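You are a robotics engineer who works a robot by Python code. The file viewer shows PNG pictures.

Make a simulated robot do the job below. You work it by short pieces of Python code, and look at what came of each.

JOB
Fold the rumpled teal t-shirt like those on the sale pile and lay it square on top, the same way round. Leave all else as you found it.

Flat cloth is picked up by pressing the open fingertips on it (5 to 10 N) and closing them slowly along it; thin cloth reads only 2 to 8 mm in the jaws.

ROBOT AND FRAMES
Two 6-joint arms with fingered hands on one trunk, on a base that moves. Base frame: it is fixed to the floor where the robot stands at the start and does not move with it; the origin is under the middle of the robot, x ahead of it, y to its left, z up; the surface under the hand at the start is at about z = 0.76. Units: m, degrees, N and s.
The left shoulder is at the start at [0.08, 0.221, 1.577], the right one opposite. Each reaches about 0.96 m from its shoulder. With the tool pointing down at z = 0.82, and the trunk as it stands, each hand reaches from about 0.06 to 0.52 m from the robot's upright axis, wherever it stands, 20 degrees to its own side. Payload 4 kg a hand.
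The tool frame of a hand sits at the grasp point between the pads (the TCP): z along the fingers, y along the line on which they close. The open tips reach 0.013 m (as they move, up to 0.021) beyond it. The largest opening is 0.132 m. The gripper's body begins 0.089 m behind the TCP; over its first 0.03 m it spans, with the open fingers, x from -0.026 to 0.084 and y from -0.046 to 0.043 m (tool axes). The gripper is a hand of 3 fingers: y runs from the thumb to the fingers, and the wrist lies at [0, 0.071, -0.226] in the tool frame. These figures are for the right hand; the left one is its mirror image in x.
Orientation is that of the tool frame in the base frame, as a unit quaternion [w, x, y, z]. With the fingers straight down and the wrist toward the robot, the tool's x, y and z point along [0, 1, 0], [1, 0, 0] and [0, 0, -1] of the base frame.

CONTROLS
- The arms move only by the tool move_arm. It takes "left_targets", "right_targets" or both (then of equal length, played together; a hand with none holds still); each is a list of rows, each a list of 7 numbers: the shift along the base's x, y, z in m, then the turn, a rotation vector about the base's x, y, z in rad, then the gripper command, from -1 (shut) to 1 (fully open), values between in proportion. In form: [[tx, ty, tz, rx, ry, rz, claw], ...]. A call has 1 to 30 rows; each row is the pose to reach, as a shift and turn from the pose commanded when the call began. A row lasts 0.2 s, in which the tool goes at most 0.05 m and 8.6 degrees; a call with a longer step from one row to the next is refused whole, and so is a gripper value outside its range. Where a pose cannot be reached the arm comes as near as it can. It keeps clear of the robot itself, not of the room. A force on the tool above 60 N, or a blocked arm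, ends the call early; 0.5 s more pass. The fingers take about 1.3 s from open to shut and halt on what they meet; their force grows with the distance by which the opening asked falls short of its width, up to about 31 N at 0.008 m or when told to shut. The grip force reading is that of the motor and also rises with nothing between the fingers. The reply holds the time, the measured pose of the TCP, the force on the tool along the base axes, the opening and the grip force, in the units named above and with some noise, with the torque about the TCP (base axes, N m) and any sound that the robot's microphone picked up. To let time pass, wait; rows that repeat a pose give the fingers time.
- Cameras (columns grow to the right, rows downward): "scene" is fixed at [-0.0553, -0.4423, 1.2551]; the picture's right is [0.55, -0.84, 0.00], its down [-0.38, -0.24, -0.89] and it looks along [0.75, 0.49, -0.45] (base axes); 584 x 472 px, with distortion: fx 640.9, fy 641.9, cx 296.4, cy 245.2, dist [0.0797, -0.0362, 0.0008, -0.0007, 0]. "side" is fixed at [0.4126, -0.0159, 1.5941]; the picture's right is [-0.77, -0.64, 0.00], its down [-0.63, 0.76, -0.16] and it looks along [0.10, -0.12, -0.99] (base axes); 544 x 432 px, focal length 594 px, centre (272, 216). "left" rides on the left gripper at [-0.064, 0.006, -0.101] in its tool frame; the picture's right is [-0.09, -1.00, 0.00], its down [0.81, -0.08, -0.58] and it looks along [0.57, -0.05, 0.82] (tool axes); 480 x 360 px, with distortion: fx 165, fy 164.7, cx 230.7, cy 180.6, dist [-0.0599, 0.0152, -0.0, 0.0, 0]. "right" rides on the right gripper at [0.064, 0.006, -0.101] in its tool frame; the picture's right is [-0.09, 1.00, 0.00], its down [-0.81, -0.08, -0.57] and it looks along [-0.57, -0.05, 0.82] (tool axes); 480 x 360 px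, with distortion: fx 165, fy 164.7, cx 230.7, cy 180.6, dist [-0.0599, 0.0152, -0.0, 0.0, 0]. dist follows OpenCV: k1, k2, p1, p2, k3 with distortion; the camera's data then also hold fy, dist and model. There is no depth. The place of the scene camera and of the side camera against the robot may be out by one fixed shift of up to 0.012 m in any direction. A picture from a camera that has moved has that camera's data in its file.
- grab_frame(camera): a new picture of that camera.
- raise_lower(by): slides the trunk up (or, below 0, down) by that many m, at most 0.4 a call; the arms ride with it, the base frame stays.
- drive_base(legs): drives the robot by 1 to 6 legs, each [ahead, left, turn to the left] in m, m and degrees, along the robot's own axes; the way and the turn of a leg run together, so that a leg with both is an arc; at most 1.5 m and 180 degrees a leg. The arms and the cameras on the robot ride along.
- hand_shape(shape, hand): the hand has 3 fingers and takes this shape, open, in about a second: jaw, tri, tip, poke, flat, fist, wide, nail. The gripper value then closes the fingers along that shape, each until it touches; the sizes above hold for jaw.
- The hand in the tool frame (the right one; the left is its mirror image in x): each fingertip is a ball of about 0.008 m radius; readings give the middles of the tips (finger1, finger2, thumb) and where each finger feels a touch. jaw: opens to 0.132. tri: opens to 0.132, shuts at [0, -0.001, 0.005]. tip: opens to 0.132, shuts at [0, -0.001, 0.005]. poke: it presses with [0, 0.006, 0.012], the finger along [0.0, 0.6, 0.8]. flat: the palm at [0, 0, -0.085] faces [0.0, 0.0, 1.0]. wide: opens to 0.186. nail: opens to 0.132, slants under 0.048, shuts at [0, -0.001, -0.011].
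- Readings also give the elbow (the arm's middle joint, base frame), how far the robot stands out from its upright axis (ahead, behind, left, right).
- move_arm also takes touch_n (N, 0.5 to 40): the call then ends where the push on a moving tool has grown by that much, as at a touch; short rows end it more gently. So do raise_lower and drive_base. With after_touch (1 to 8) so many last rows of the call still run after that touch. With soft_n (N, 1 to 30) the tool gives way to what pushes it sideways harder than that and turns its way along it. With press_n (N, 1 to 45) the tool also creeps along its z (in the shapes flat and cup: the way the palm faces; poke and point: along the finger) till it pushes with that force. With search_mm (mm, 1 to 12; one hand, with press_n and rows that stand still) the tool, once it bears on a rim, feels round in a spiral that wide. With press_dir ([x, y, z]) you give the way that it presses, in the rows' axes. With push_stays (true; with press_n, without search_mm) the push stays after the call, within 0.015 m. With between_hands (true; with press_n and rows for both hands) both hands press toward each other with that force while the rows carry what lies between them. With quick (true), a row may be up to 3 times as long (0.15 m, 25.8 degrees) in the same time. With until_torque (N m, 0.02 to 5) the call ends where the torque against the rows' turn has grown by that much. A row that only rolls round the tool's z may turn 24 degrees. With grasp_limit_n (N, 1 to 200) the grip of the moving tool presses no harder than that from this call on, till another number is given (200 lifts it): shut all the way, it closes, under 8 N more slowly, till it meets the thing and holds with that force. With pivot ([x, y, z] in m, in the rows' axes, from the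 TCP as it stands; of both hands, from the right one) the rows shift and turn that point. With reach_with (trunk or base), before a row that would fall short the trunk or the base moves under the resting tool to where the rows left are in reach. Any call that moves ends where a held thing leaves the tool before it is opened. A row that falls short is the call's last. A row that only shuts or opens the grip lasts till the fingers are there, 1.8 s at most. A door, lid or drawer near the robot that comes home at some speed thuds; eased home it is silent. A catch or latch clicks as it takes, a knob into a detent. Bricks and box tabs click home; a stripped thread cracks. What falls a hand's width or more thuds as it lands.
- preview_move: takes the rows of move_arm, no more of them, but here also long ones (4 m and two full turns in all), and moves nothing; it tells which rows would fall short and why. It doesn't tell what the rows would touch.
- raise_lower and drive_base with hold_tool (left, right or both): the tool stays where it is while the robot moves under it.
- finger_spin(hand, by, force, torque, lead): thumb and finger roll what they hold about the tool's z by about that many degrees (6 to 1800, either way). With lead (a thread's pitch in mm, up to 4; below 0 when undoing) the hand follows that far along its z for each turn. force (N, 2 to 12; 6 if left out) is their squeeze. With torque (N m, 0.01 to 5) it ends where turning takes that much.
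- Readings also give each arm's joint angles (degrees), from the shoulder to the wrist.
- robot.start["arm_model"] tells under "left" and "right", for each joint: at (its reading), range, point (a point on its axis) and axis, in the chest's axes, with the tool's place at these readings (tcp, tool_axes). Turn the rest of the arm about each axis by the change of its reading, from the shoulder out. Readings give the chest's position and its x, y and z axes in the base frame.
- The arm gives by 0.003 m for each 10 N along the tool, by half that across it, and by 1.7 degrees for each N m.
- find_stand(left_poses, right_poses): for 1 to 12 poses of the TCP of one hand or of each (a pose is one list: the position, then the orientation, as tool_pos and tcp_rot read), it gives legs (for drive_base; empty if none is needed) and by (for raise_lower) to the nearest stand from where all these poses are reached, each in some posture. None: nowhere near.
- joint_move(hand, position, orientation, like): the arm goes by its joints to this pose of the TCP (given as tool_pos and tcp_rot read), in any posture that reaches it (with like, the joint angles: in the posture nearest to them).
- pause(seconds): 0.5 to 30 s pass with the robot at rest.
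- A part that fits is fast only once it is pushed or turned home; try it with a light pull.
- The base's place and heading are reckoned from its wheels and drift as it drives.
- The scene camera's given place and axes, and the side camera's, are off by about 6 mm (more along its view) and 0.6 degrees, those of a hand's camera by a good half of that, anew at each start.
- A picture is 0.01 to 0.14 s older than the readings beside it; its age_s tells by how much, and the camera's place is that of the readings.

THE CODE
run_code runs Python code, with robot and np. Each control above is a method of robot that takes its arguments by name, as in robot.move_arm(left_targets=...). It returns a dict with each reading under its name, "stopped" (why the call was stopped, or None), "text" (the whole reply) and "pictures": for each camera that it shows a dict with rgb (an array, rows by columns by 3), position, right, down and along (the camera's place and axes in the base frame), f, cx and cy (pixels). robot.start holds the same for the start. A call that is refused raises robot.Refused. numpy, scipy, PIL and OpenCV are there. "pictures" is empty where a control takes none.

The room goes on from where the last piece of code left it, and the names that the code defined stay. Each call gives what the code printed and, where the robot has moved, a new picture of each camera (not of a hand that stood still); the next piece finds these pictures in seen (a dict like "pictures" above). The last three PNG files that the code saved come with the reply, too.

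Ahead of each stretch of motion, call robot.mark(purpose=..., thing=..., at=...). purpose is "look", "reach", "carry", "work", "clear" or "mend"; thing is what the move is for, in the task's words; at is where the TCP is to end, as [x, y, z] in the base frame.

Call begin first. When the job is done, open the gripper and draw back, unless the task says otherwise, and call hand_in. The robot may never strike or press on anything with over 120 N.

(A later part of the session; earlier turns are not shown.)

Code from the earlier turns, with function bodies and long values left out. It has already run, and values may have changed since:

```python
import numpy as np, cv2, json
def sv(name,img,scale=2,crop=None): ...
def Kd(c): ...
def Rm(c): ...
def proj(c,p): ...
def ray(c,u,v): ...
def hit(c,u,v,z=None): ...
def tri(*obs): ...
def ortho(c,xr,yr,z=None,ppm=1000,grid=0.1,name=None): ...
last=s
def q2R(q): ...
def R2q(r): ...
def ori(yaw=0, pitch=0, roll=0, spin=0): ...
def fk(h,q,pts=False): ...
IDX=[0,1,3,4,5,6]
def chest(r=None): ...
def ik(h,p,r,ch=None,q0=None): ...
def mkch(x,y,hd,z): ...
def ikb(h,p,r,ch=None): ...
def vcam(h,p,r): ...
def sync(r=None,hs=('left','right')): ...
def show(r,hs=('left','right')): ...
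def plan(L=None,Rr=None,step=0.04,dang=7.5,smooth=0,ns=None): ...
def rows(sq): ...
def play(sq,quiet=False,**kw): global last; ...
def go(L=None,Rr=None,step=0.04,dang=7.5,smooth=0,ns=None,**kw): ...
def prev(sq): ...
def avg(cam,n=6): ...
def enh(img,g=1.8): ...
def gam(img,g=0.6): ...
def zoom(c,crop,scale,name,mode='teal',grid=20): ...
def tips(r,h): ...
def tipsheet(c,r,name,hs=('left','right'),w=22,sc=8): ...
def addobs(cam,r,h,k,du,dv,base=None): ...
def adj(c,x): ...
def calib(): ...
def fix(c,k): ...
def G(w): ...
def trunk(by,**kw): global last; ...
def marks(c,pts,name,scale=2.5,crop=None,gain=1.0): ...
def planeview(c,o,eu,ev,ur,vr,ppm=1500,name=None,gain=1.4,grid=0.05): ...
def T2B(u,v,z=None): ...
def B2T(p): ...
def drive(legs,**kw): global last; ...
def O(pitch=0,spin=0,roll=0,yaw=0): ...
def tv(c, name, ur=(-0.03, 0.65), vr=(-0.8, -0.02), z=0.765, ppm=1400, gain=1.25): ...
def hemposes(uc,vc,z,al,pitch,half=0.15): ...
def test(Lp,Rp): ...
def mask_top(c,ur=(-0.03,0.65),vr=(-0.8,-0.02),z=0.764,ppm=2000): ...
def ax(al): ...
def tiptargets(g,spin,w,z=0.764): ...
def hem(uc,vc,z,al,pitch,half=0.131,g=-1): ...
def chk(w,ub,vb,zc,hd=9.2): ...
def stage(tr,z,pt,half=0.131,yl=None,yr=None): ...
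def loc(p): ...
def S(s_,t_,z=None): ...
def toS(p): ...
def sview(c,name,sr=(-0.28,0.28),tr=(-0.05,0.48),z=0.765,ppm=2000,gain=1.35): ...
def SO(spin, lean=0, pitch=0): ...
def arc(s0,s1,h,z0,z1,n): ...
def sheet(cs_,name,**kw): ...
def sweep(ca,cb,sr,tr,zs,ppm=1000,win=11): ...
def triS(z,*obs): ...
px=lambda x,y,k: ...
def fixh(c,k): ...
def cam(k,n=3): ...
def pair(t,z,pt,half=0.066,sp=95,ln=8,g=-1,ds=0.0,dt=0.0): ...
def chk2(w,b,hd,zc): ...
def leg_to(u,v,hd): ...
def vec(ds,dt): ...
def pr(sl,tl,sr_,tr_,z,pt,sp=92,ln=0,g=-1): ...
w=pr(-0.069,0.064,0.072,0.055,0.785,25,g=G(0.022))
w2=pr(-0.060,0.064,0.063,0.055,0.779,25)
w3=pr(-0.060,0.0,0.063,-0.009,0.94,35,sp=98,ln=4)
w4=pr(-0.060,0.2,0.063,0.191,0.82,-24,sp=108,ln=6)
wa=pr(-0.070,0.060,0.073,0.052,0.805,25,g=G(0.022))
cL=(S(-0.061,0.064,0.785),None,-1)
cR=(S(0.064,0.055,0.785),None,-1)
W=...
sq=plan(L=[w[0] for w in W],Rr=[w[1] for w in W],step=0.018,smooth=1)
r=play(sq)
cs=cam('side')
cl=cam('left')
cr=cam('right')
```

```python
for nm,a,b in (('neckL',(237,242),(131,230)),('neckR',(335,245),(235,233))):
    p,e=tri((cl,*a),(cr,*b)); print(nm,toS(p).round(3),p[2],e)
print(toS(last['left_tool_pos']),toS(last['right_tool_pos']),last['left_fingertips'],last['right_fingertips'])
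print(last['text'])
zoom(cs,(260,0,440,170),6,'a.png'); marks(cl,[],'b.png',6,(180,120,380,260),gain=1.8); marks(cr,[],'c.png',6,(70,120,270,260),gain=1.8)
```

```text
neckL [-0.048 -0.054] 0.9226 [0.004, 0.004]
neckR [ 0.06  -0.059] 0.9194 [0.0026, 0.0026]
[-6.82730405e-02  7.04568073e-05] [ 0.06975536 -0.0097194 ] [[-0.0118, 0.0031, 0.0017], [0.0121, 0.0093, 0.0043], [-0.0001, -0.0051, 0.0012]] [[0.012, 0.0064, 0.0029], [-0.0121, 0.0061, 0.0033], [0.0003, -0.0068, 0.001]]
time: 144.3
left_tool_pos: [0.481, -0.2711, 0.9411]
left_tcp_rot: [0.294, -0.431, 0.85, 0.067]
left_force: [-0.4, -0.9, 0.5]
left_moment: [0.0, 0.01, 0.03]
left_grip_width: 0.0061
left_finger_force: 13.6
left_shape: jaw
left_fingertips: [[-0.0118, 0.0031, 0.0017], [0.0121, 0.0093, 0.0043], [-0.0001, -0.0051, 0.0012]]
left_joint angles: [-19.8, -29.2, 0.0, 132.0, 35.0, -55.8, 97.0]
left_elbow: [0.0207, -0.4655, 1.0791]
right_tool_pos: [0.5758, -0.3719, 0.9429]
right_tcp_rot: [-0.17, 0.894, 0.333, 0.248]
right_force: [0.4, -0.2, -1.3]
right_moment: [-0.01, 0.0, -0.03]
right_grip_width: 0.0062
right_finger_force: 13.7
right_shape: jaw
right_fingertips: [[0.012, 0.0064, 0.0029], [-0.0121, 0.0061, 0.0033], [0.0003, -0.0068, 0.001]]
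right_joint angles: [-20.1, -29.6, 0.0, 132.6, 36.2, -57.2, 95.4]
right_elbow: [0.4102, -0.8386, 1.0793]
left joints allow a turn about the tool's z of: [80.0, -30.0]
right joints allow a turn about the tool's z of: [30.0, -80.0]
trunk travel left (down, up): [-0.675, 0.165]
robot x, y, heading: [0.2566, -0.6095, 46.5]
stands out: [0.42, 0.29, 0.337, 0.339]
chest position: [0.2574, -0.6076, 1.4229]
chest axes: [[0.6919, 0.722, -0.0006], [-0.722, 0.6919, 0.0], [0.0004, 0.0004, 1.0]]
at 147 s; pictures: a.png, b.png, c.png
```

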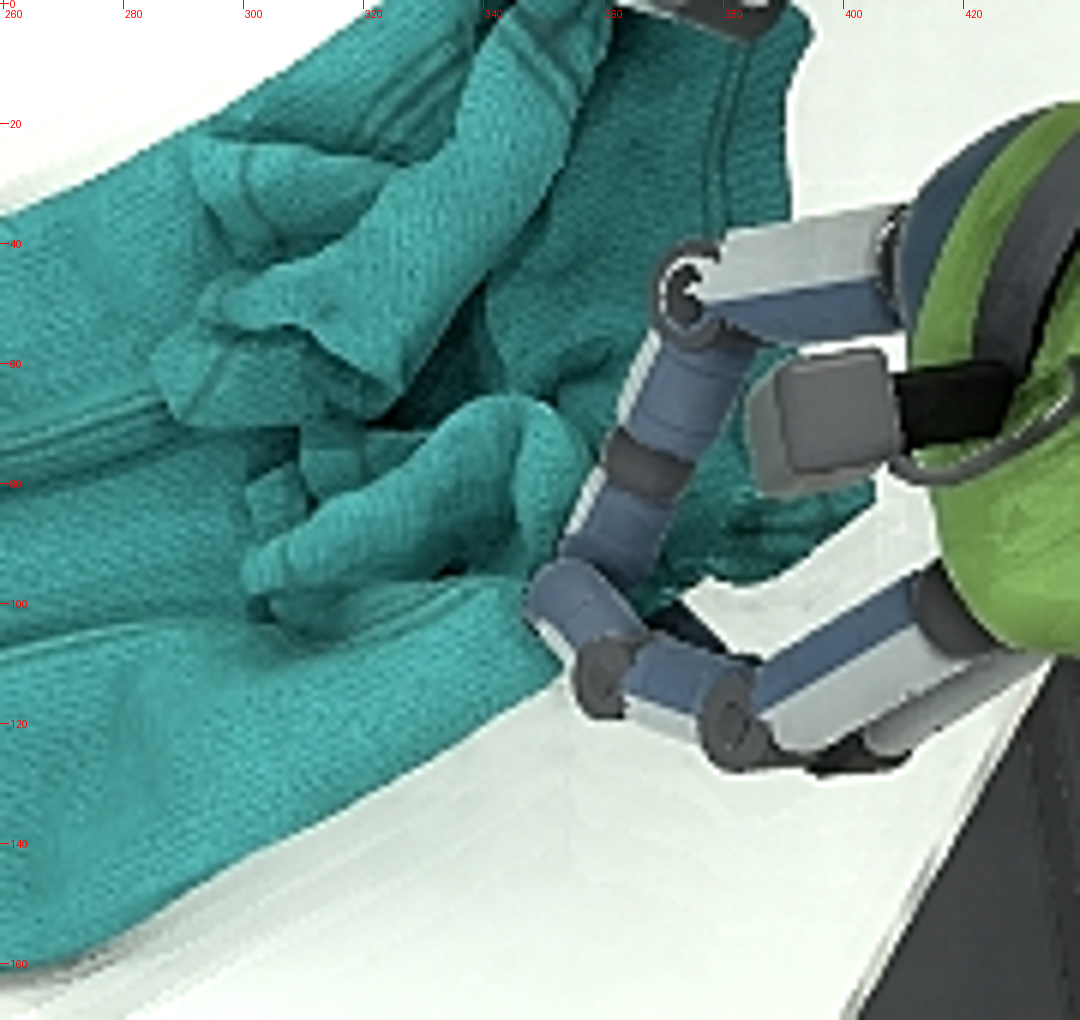

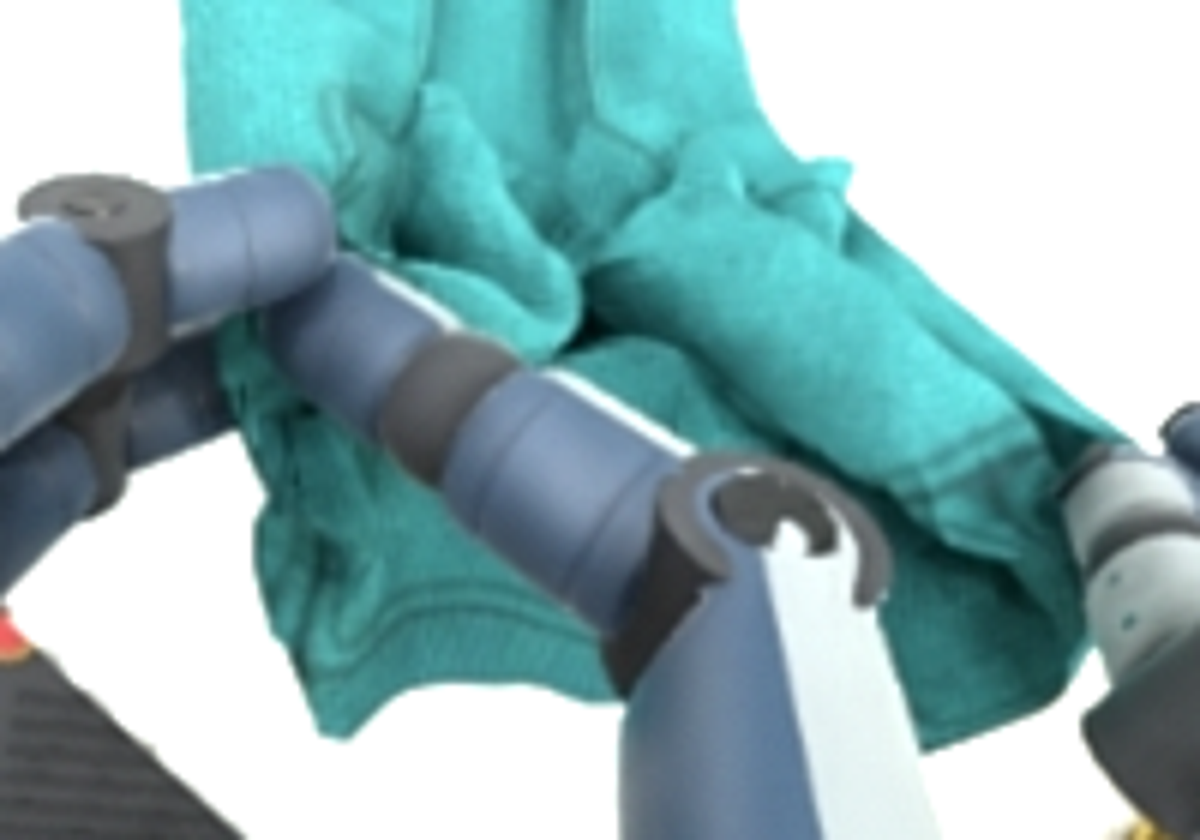

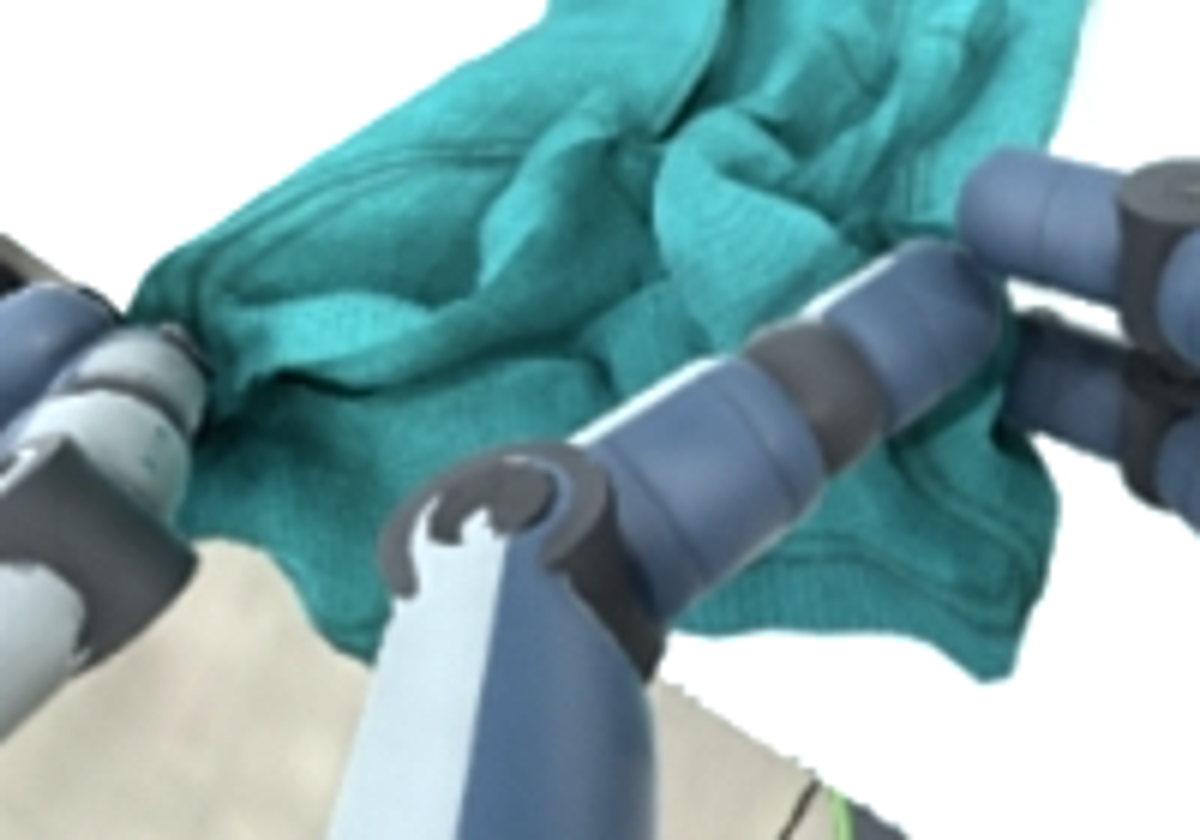

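```python
bt=toS(np.r_[last['robot x, y, heading'][:2],0]); print(bt)
for fw in (0.08,0.12):
  for zc in (1.423,1.48):
    for sp in (100,115,130):
      out=[]
      for pt in (-30,-40,-50):
        w=pr(-0.062,0.25,0.074,0.236,0.82,pt,sp=sp,ln=5)
        bb=T2B(*S(bt[0],bt[1]+fw)); ch=mkch(bb[0],bb[1],46.5,zc)
        a=ik('left',w[0][0],w[0][1],ch,[-5,20,0,60,45,-90,100]); c=ik('right',w[1][0],w[1][1],ch,[-5,20,0,60,45,-90,100])
        out.append('%d:%s %s/%s'%(pt,a[0][IDX].astype(int),a[1],c[1]))
      print(fw,zc,sp,*out)
```

```text
[-0.00369864 -0.40080367]
0.08 1.423 100 -30:[ -6  50  12  47 -80 103] 0.4/0.0 -40:[ -6  50  12  47 -83 108] 24.9/19.9 -50:[ -5  50  12  48 -85 113] 49.4/44.5
0.08 1.423 115 -30:[ -7  38  36  42 -80 125] 0.0/0.0 -40:[ -7  50  12  43 -76 122] 14.1/9.0 -50:[ -6  50  12  43 -79 126] 38.8/33.8
0.08 1.423 130 -30:[ -8  34  46  35 -76 142] 0.0/0.0 -40:[ -8  50  12  37 -70 137] 4.9/0.0 -50:[ -7  50  12  37 -73 141] 30.0/24.8
0.08 1.48 100 -30:[ -6  46  12  48 -73  99] 22.6/17.7 -40:[ -6  46  12  48 -76 104] 46.9/42.0 -50:[ -6  46  12  48 -78 109] 71.2/66.5
0.08 1.48 115 -30:[ -7  46  12  45 -66 112] 11.6/6.6 -40:[ -7  46  12  44 -69 117] 36.0/31.0 -50:[ -6  46  12  44 -72 122] 60.6/55.7
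0.08 1.48 130 -30:[ -8  46  12  40 -59 128] 2.2/0.0 -40:[ -8  46  12  39 -62 133] 26.8/21.6 -50:[ -7  46  12  38 -66 137] 51.7/46.6
0.12 1.423 100 -30:[ -7  32  46  46 -91 115] 0.0/0.0 -40:[ -6  48  12  48 -86 109] 4.0/0.0 -50:[ -6  48  12  48 -88 114] 28.4/23.6
0.12 1.423 115 -30:[ -8  28  54  41 -86 131] 0.0/0.0 -40:[ -7  39  32  43 -85 129] 0.0/0.0 -50:[ -7  48  12  44 -82 127] 17.8/12.8
0.12 1.423 130 -30:[ -9  25  60  34 -81 146] 0.0/0.0 -40:[ -8  34  42  35 -82 146] 0.0/0.0 -50:[ -8  49  12  37 -76 141] 9.0/3.8
0.12 1.48 100 -30:[ -7  44  12  48 -76  99] 2.3/0.0 -40:[ -6  44  12  48 -79 104] 26.7/21.9 -50:[ -6  44  12  48 -81 109] 51.1/46.4
0.12 1.48 115 -30:[ -8  33  34  43 -75 121] 0.0/0.0 -40:[ -7  44  12  45 -72 118] 15.7/10.8 -50:[ -7  45  12  44 -74 123] 40.4/35.6
0.12 1.48 130 -30:[ -9  29  44  36 -71 139] 0.0/0.0 -40:[ -8  45  12  39 -65 133] 6.4/1.3 -50:[ -8  45  12  38 -69 137] 31.4/26.4
at 147 s; pictures: none, as the robot has not moved
```

```python
robot.mark(purpose='work',thing='teal t-shirt: fold it in half',at=list(S(0.074,0.25,0.82)))
r=drive([[0.12,0,0]])
print(toS(r['left_tool_pos']),toS(r['right_tool_pos']))
def pr2(sl,tl,sr_,tr_,z,pt,sp=92,ln=0,g=-1,dz=0): return (S(sl,tl,z-dz),SO(sp,-ln,pt),g),(S(sr_,tr_,z+dz),SO(-sp,ln,pt),g)
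W=[pr2(-0.065,0.165,0.072,0.16,0.925,12,sp=104,ln=5,dz=0.003),pr2(-0.063,0.215,0.074,0.214,0.878,-16,sp=111,ln=5,dz=0.003),pr2(-0.062,0.247,0.075,0.25,0.822,-40,sp=116,ln=5)]
sq=plan(L=[w[0] for w in W],Rr=[w[1] for w in W],step=0.015,dang=6,smooth=1); prev(sq)
cs=cam('side',2); cl=cam('left',2); cr=cam('right',2)
sheet([cs,cl,cr],'a.png',sr=(-0.14,0.14),tr=(-0.05,0.35),z=0.766,ppm=2000,gain=1.5)
```

```text
t 149.3 stopped: None
  left [0.5641, -0.184, 0.9393] F [0.0, 0.0, -0.3] w 0.0061 gf 13.9 q [-19.7, -29.2, 0.0, 132.0, 35.1, -55.8, 96.8]
  right [0.6604, -0.285, 0.9416] F [0.4, 0.7, 0.0] w 0.0055 gf 14.4 q [-20.0, -29.6, 0.0, 132.5, 36.3, -57.2, 95.3]
base [0.3429, -0.5238, 46.2] T [-0.089 -0.735] chest [0.3422, -0.5195, 1.4228]
[-0.06626934  0.12043659] [0.07299706 0.11151699]
15 rows; every row is in reach
left fingertips at the last pose, as now bent (base frame): [[0.649, -0.085, 0.815], [0.641, -0.104, 0.829], [0.656, -0.097, 0.821]]
right fingertips at the last pose, as now bent (base frame): [[0.765, -0.19, 0.814], [0.746, -0.194, 0.829], [0.752, -0.18, 0.82]]
at 151 s; pictures: scene, right, left, side, a.png
```

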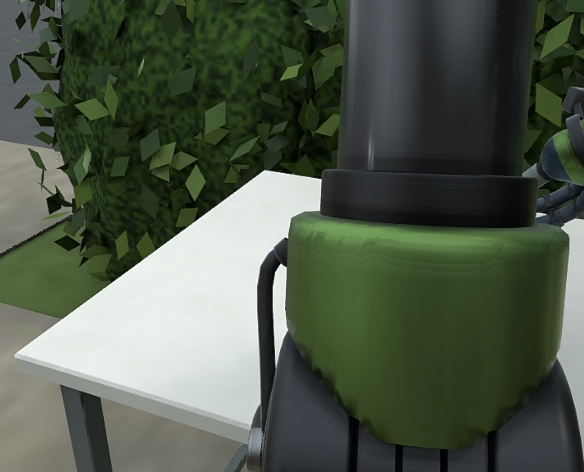

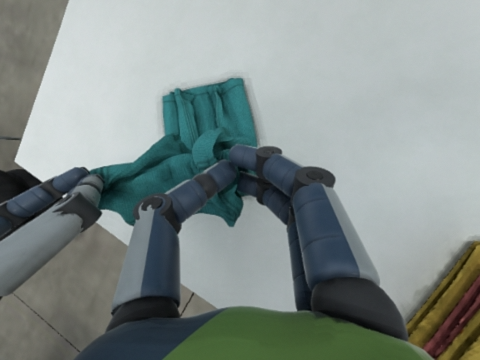

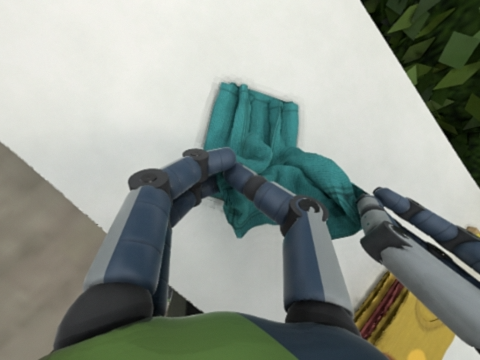

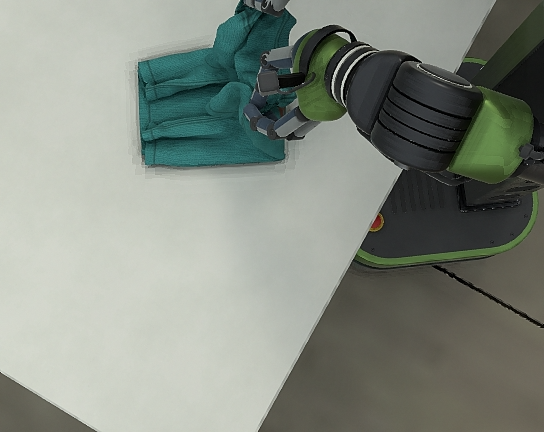

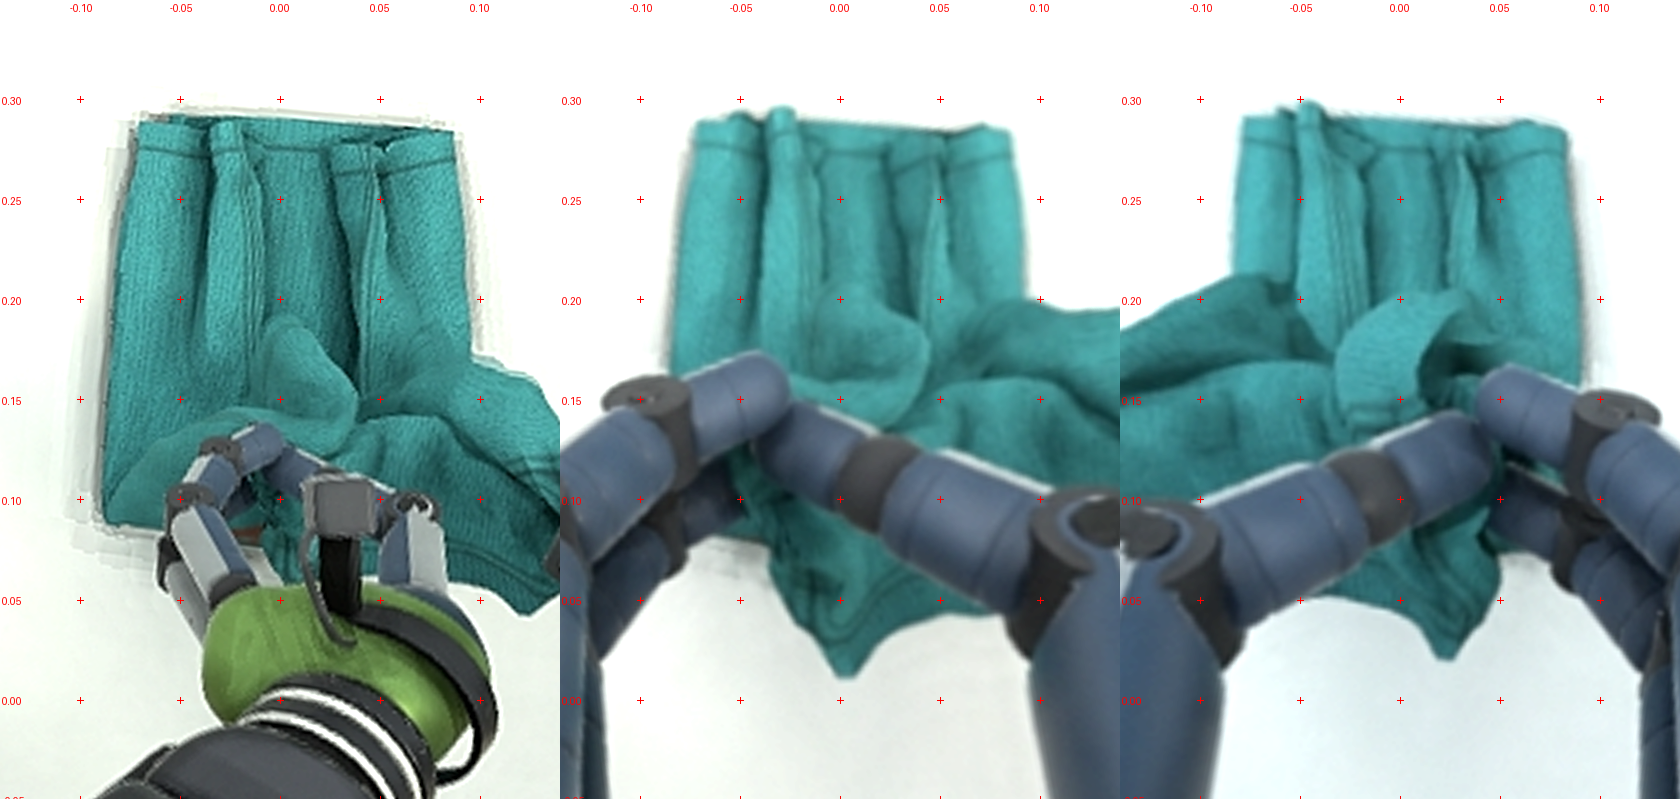

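```python
r=play(sq)
cs=cam('side'); cl=cam('left'); cr=cam('right'); cc=cam('scene',2)
sheet([cs,cl,cr],'a.png',sr=(-0.14,0.14),tr=(0.02,0.36),z=0.79,ppm=2000,gain=1.5); marks(cl,[],'b.png',gain=1.5); marks(cr,[],'c.png',gain=1.5)
```

```text
t 155.1 stopped: None
  left [0.653, -0.0938, 0.8225] F [0.2, -1.0, -0.4] w 0.0027 gf 14.5 q [-6.7, 33.0, 0.0, 43.6, 41.8, -88.7, 133.5]
  right [0.7566, -0.1853, 0.8211] F [-0.1, -0.4, -0.6] w 0.0039 gf 14.2 q [-7.5, 36.1, 0.0, 38.0, 41.5, -87.8, 130.8]
   ["left joints allow a turn about the tool's z of: [20.0, -30.0]", "right joints allow a turn about the tool's z of: [40.0, -10.0]"]
at 156 s; pictures: scene, right, left, side, a.png, b.png, c.png
```

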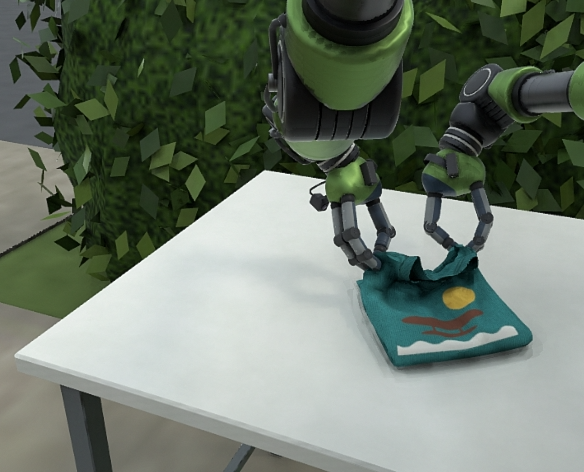

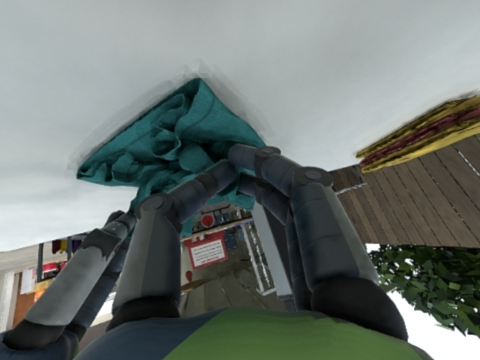

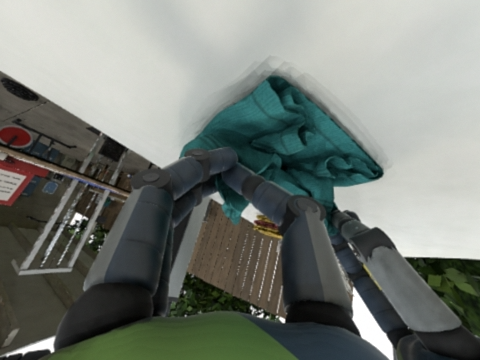

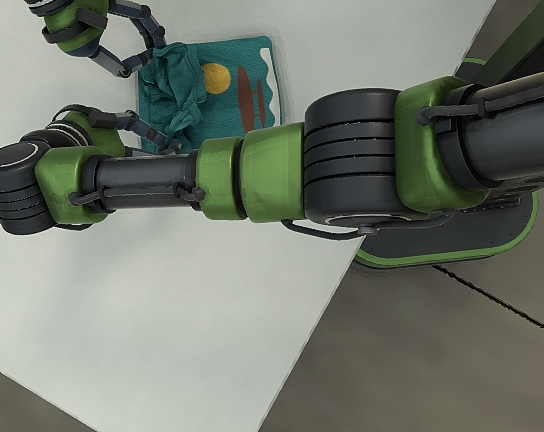

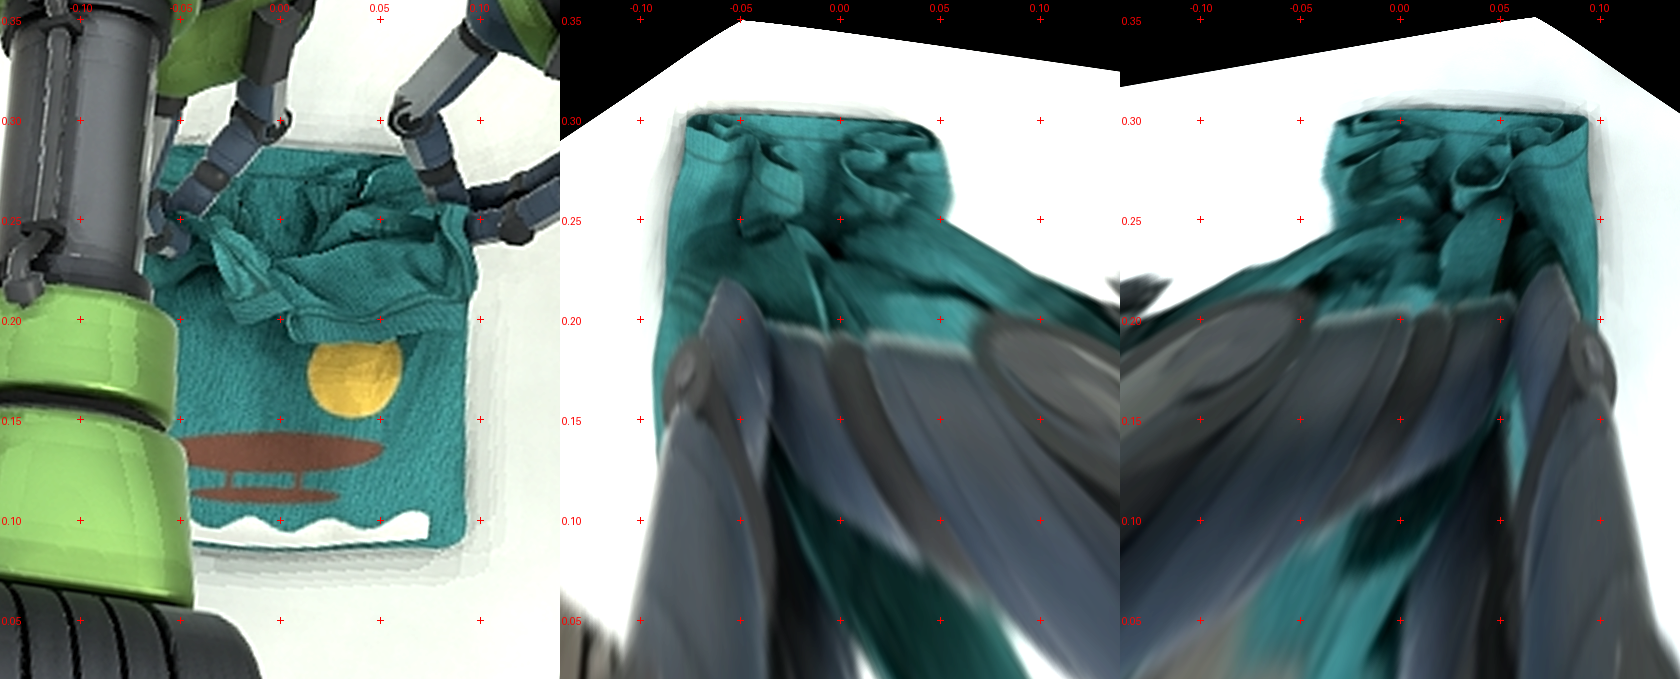

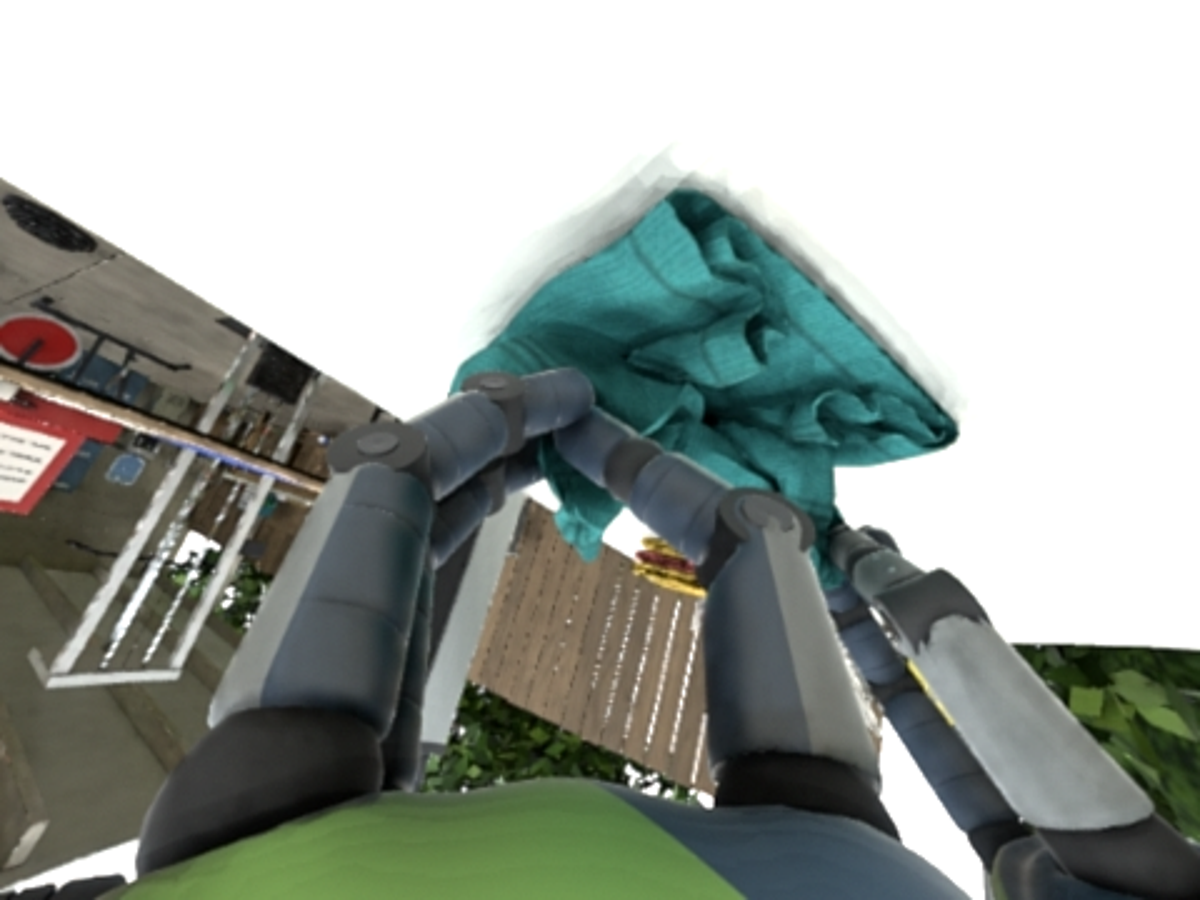

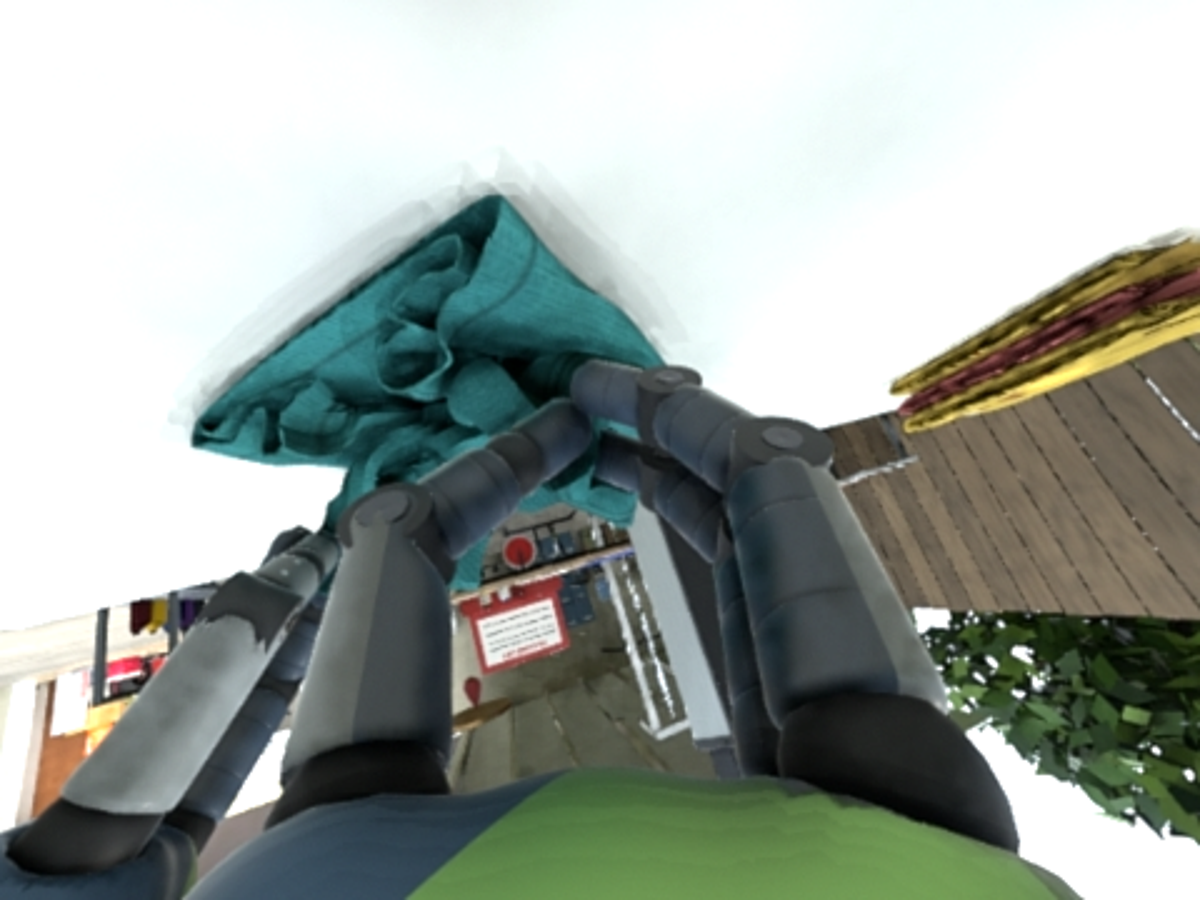

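```python
cc=cam('scene',6); cs=cam('side',6)
zoom(cc,(335,215,545,375),6.5,'a.png'); zoom(cs,(120,25,290,165),7,'b.png')
marks(cl,[],'c.png',7,(170,120,400,260),gain=2.0)
```

```text
at 156 s; pictures: a.png, b.png, c.png
```

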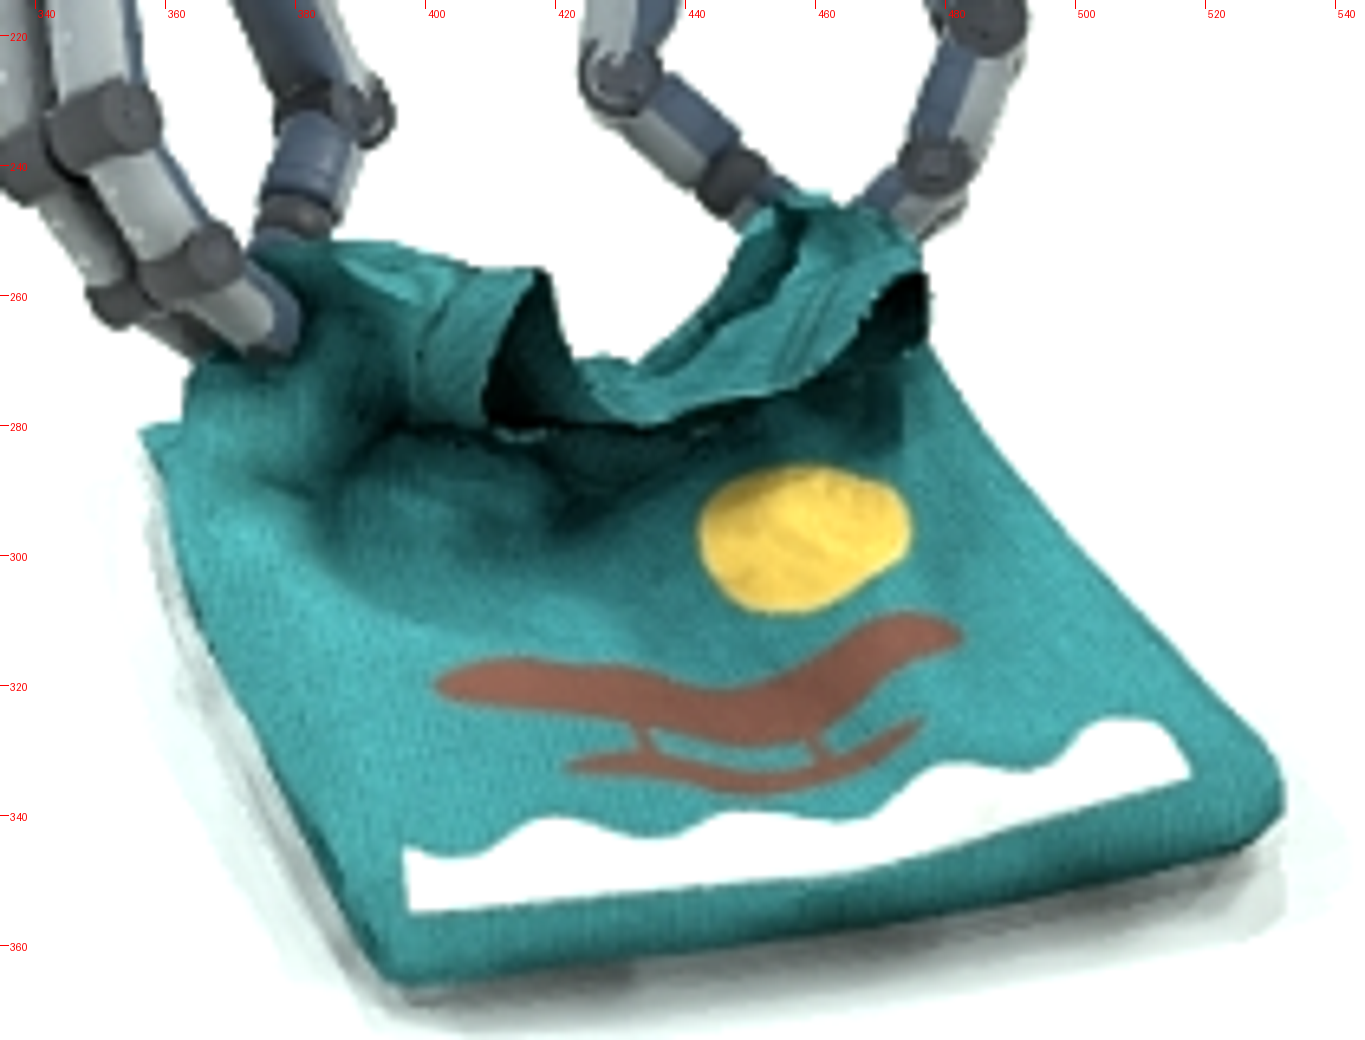

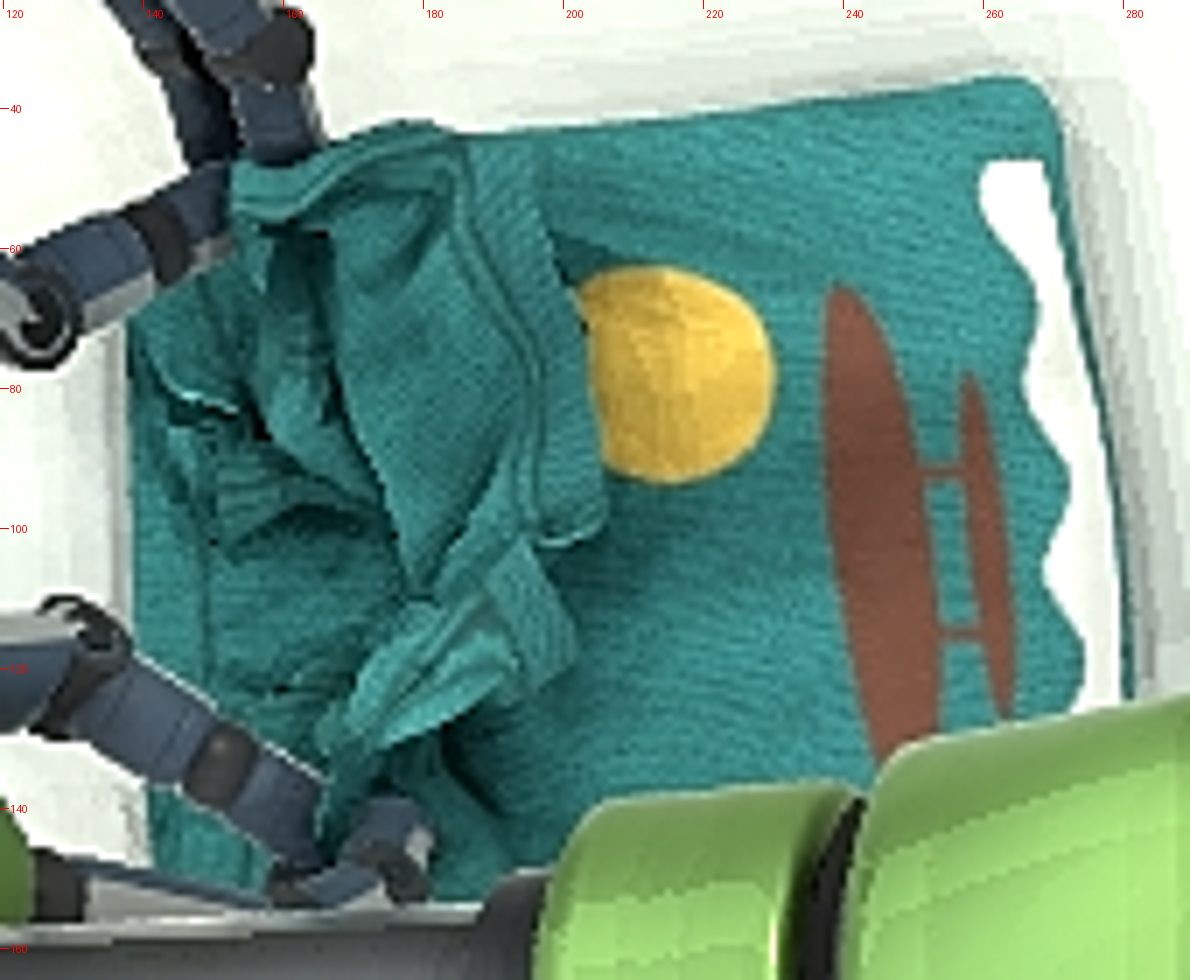

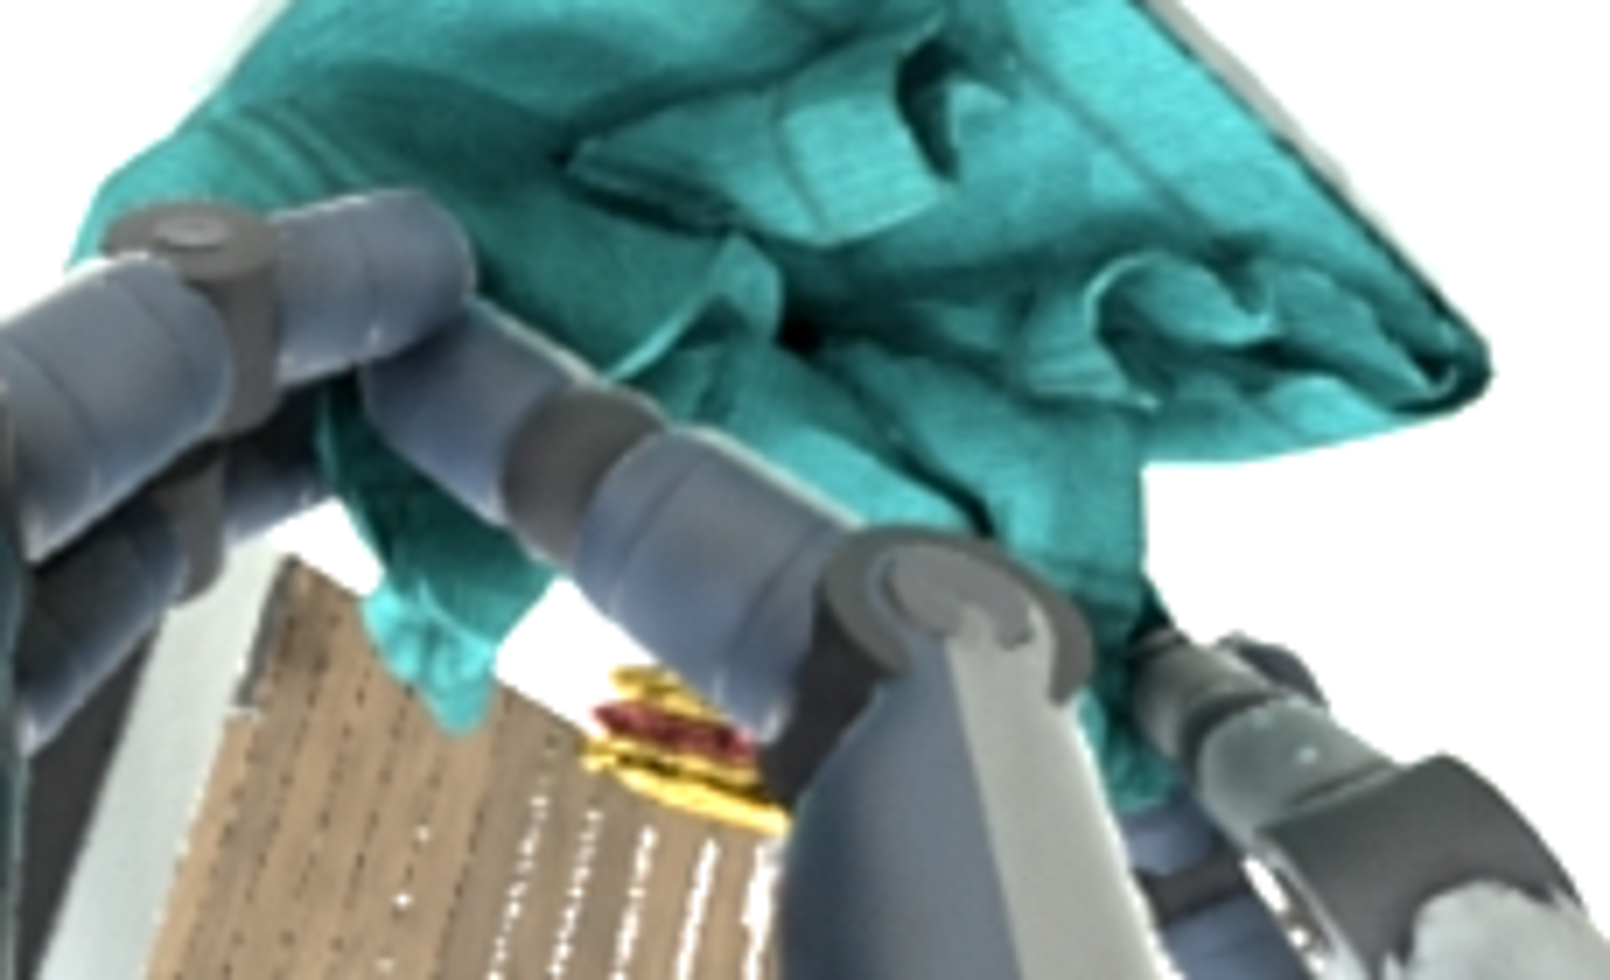

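```python
W=[pr2(-0.071,0.249,0.083,0.251,0.829,-40,sp=113,ln=5),pr2(-0.073,0.253,0.085,0.254,0.829,-39,sp=113,ln=5,g=G(0.035)),pr2(-0.085,0.27,0.097,0.27,0.85,-22,sp=105,ln=5,g=G(0.04)),pr2(-0.09,0.26,0.10,0.26,0.885,8,sp=96,ln=5,g=G(0.04))]
sq=plan(L=[w[0] for w in W],Rr=[w[1] for w in W],step=0.02,ns=[2,2,0,0]); 
for h in sq: sq[h].insert(4,sq[h][3])
prev(sq)
robot.mark(purpose='clear',thing='teal t-shirt',at=list(W[-1][1][0]))
r=play(sq)
cs=cam('side'); cl=cam('left'); cr=cam('right'); cc=cam('scene',4)
sheet([cs,cl,cr],'a.png',sr=(-0.14,0.14),tr=(0.02,0.36),z=0.785,ppm=2000,gain=1.5); zoom(cc,(335,215,545,375),6,'b.png')
```

```text
13 rows; every row is in reach
left fingertips at the last pose, as now bent (base frame): [[0.645, -0.055, 0.884], [0.627, -0.07, 0.878], [0.643, -0.069, 0.885]]
right fingertips at the last pose, as now bent (base frame): [[0.792, -0.19, 0.883], [0.774, -0.206, 0.88], [0.776, -0.19, 0.884]]
t 159.4 stopped: None
  left [0.6396, -0.0675, 0.887] F [-0.3, -0.1, 0.5] w 0.04 gf 0.1 q [-4.6, 5.6, 0.0, 99.0, 43.2, -86.9, 103.1]
  right [0.7785, -0.195, 0.8852] F [0.2, 0.0, -0.5] w 0.0392 gf 0.1 q [-5.4, 6.9, 0.0, 97.4, 43.5, -87.8, 101.9]
   ["left joints allow a turn about the tool's z of: [40.0, -60.0]", "right joints allow a turn about the tool's z of: [60.0, -40.0]"]
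at 159 s; pictures: scene, right, left, side, a.png, b.png
```

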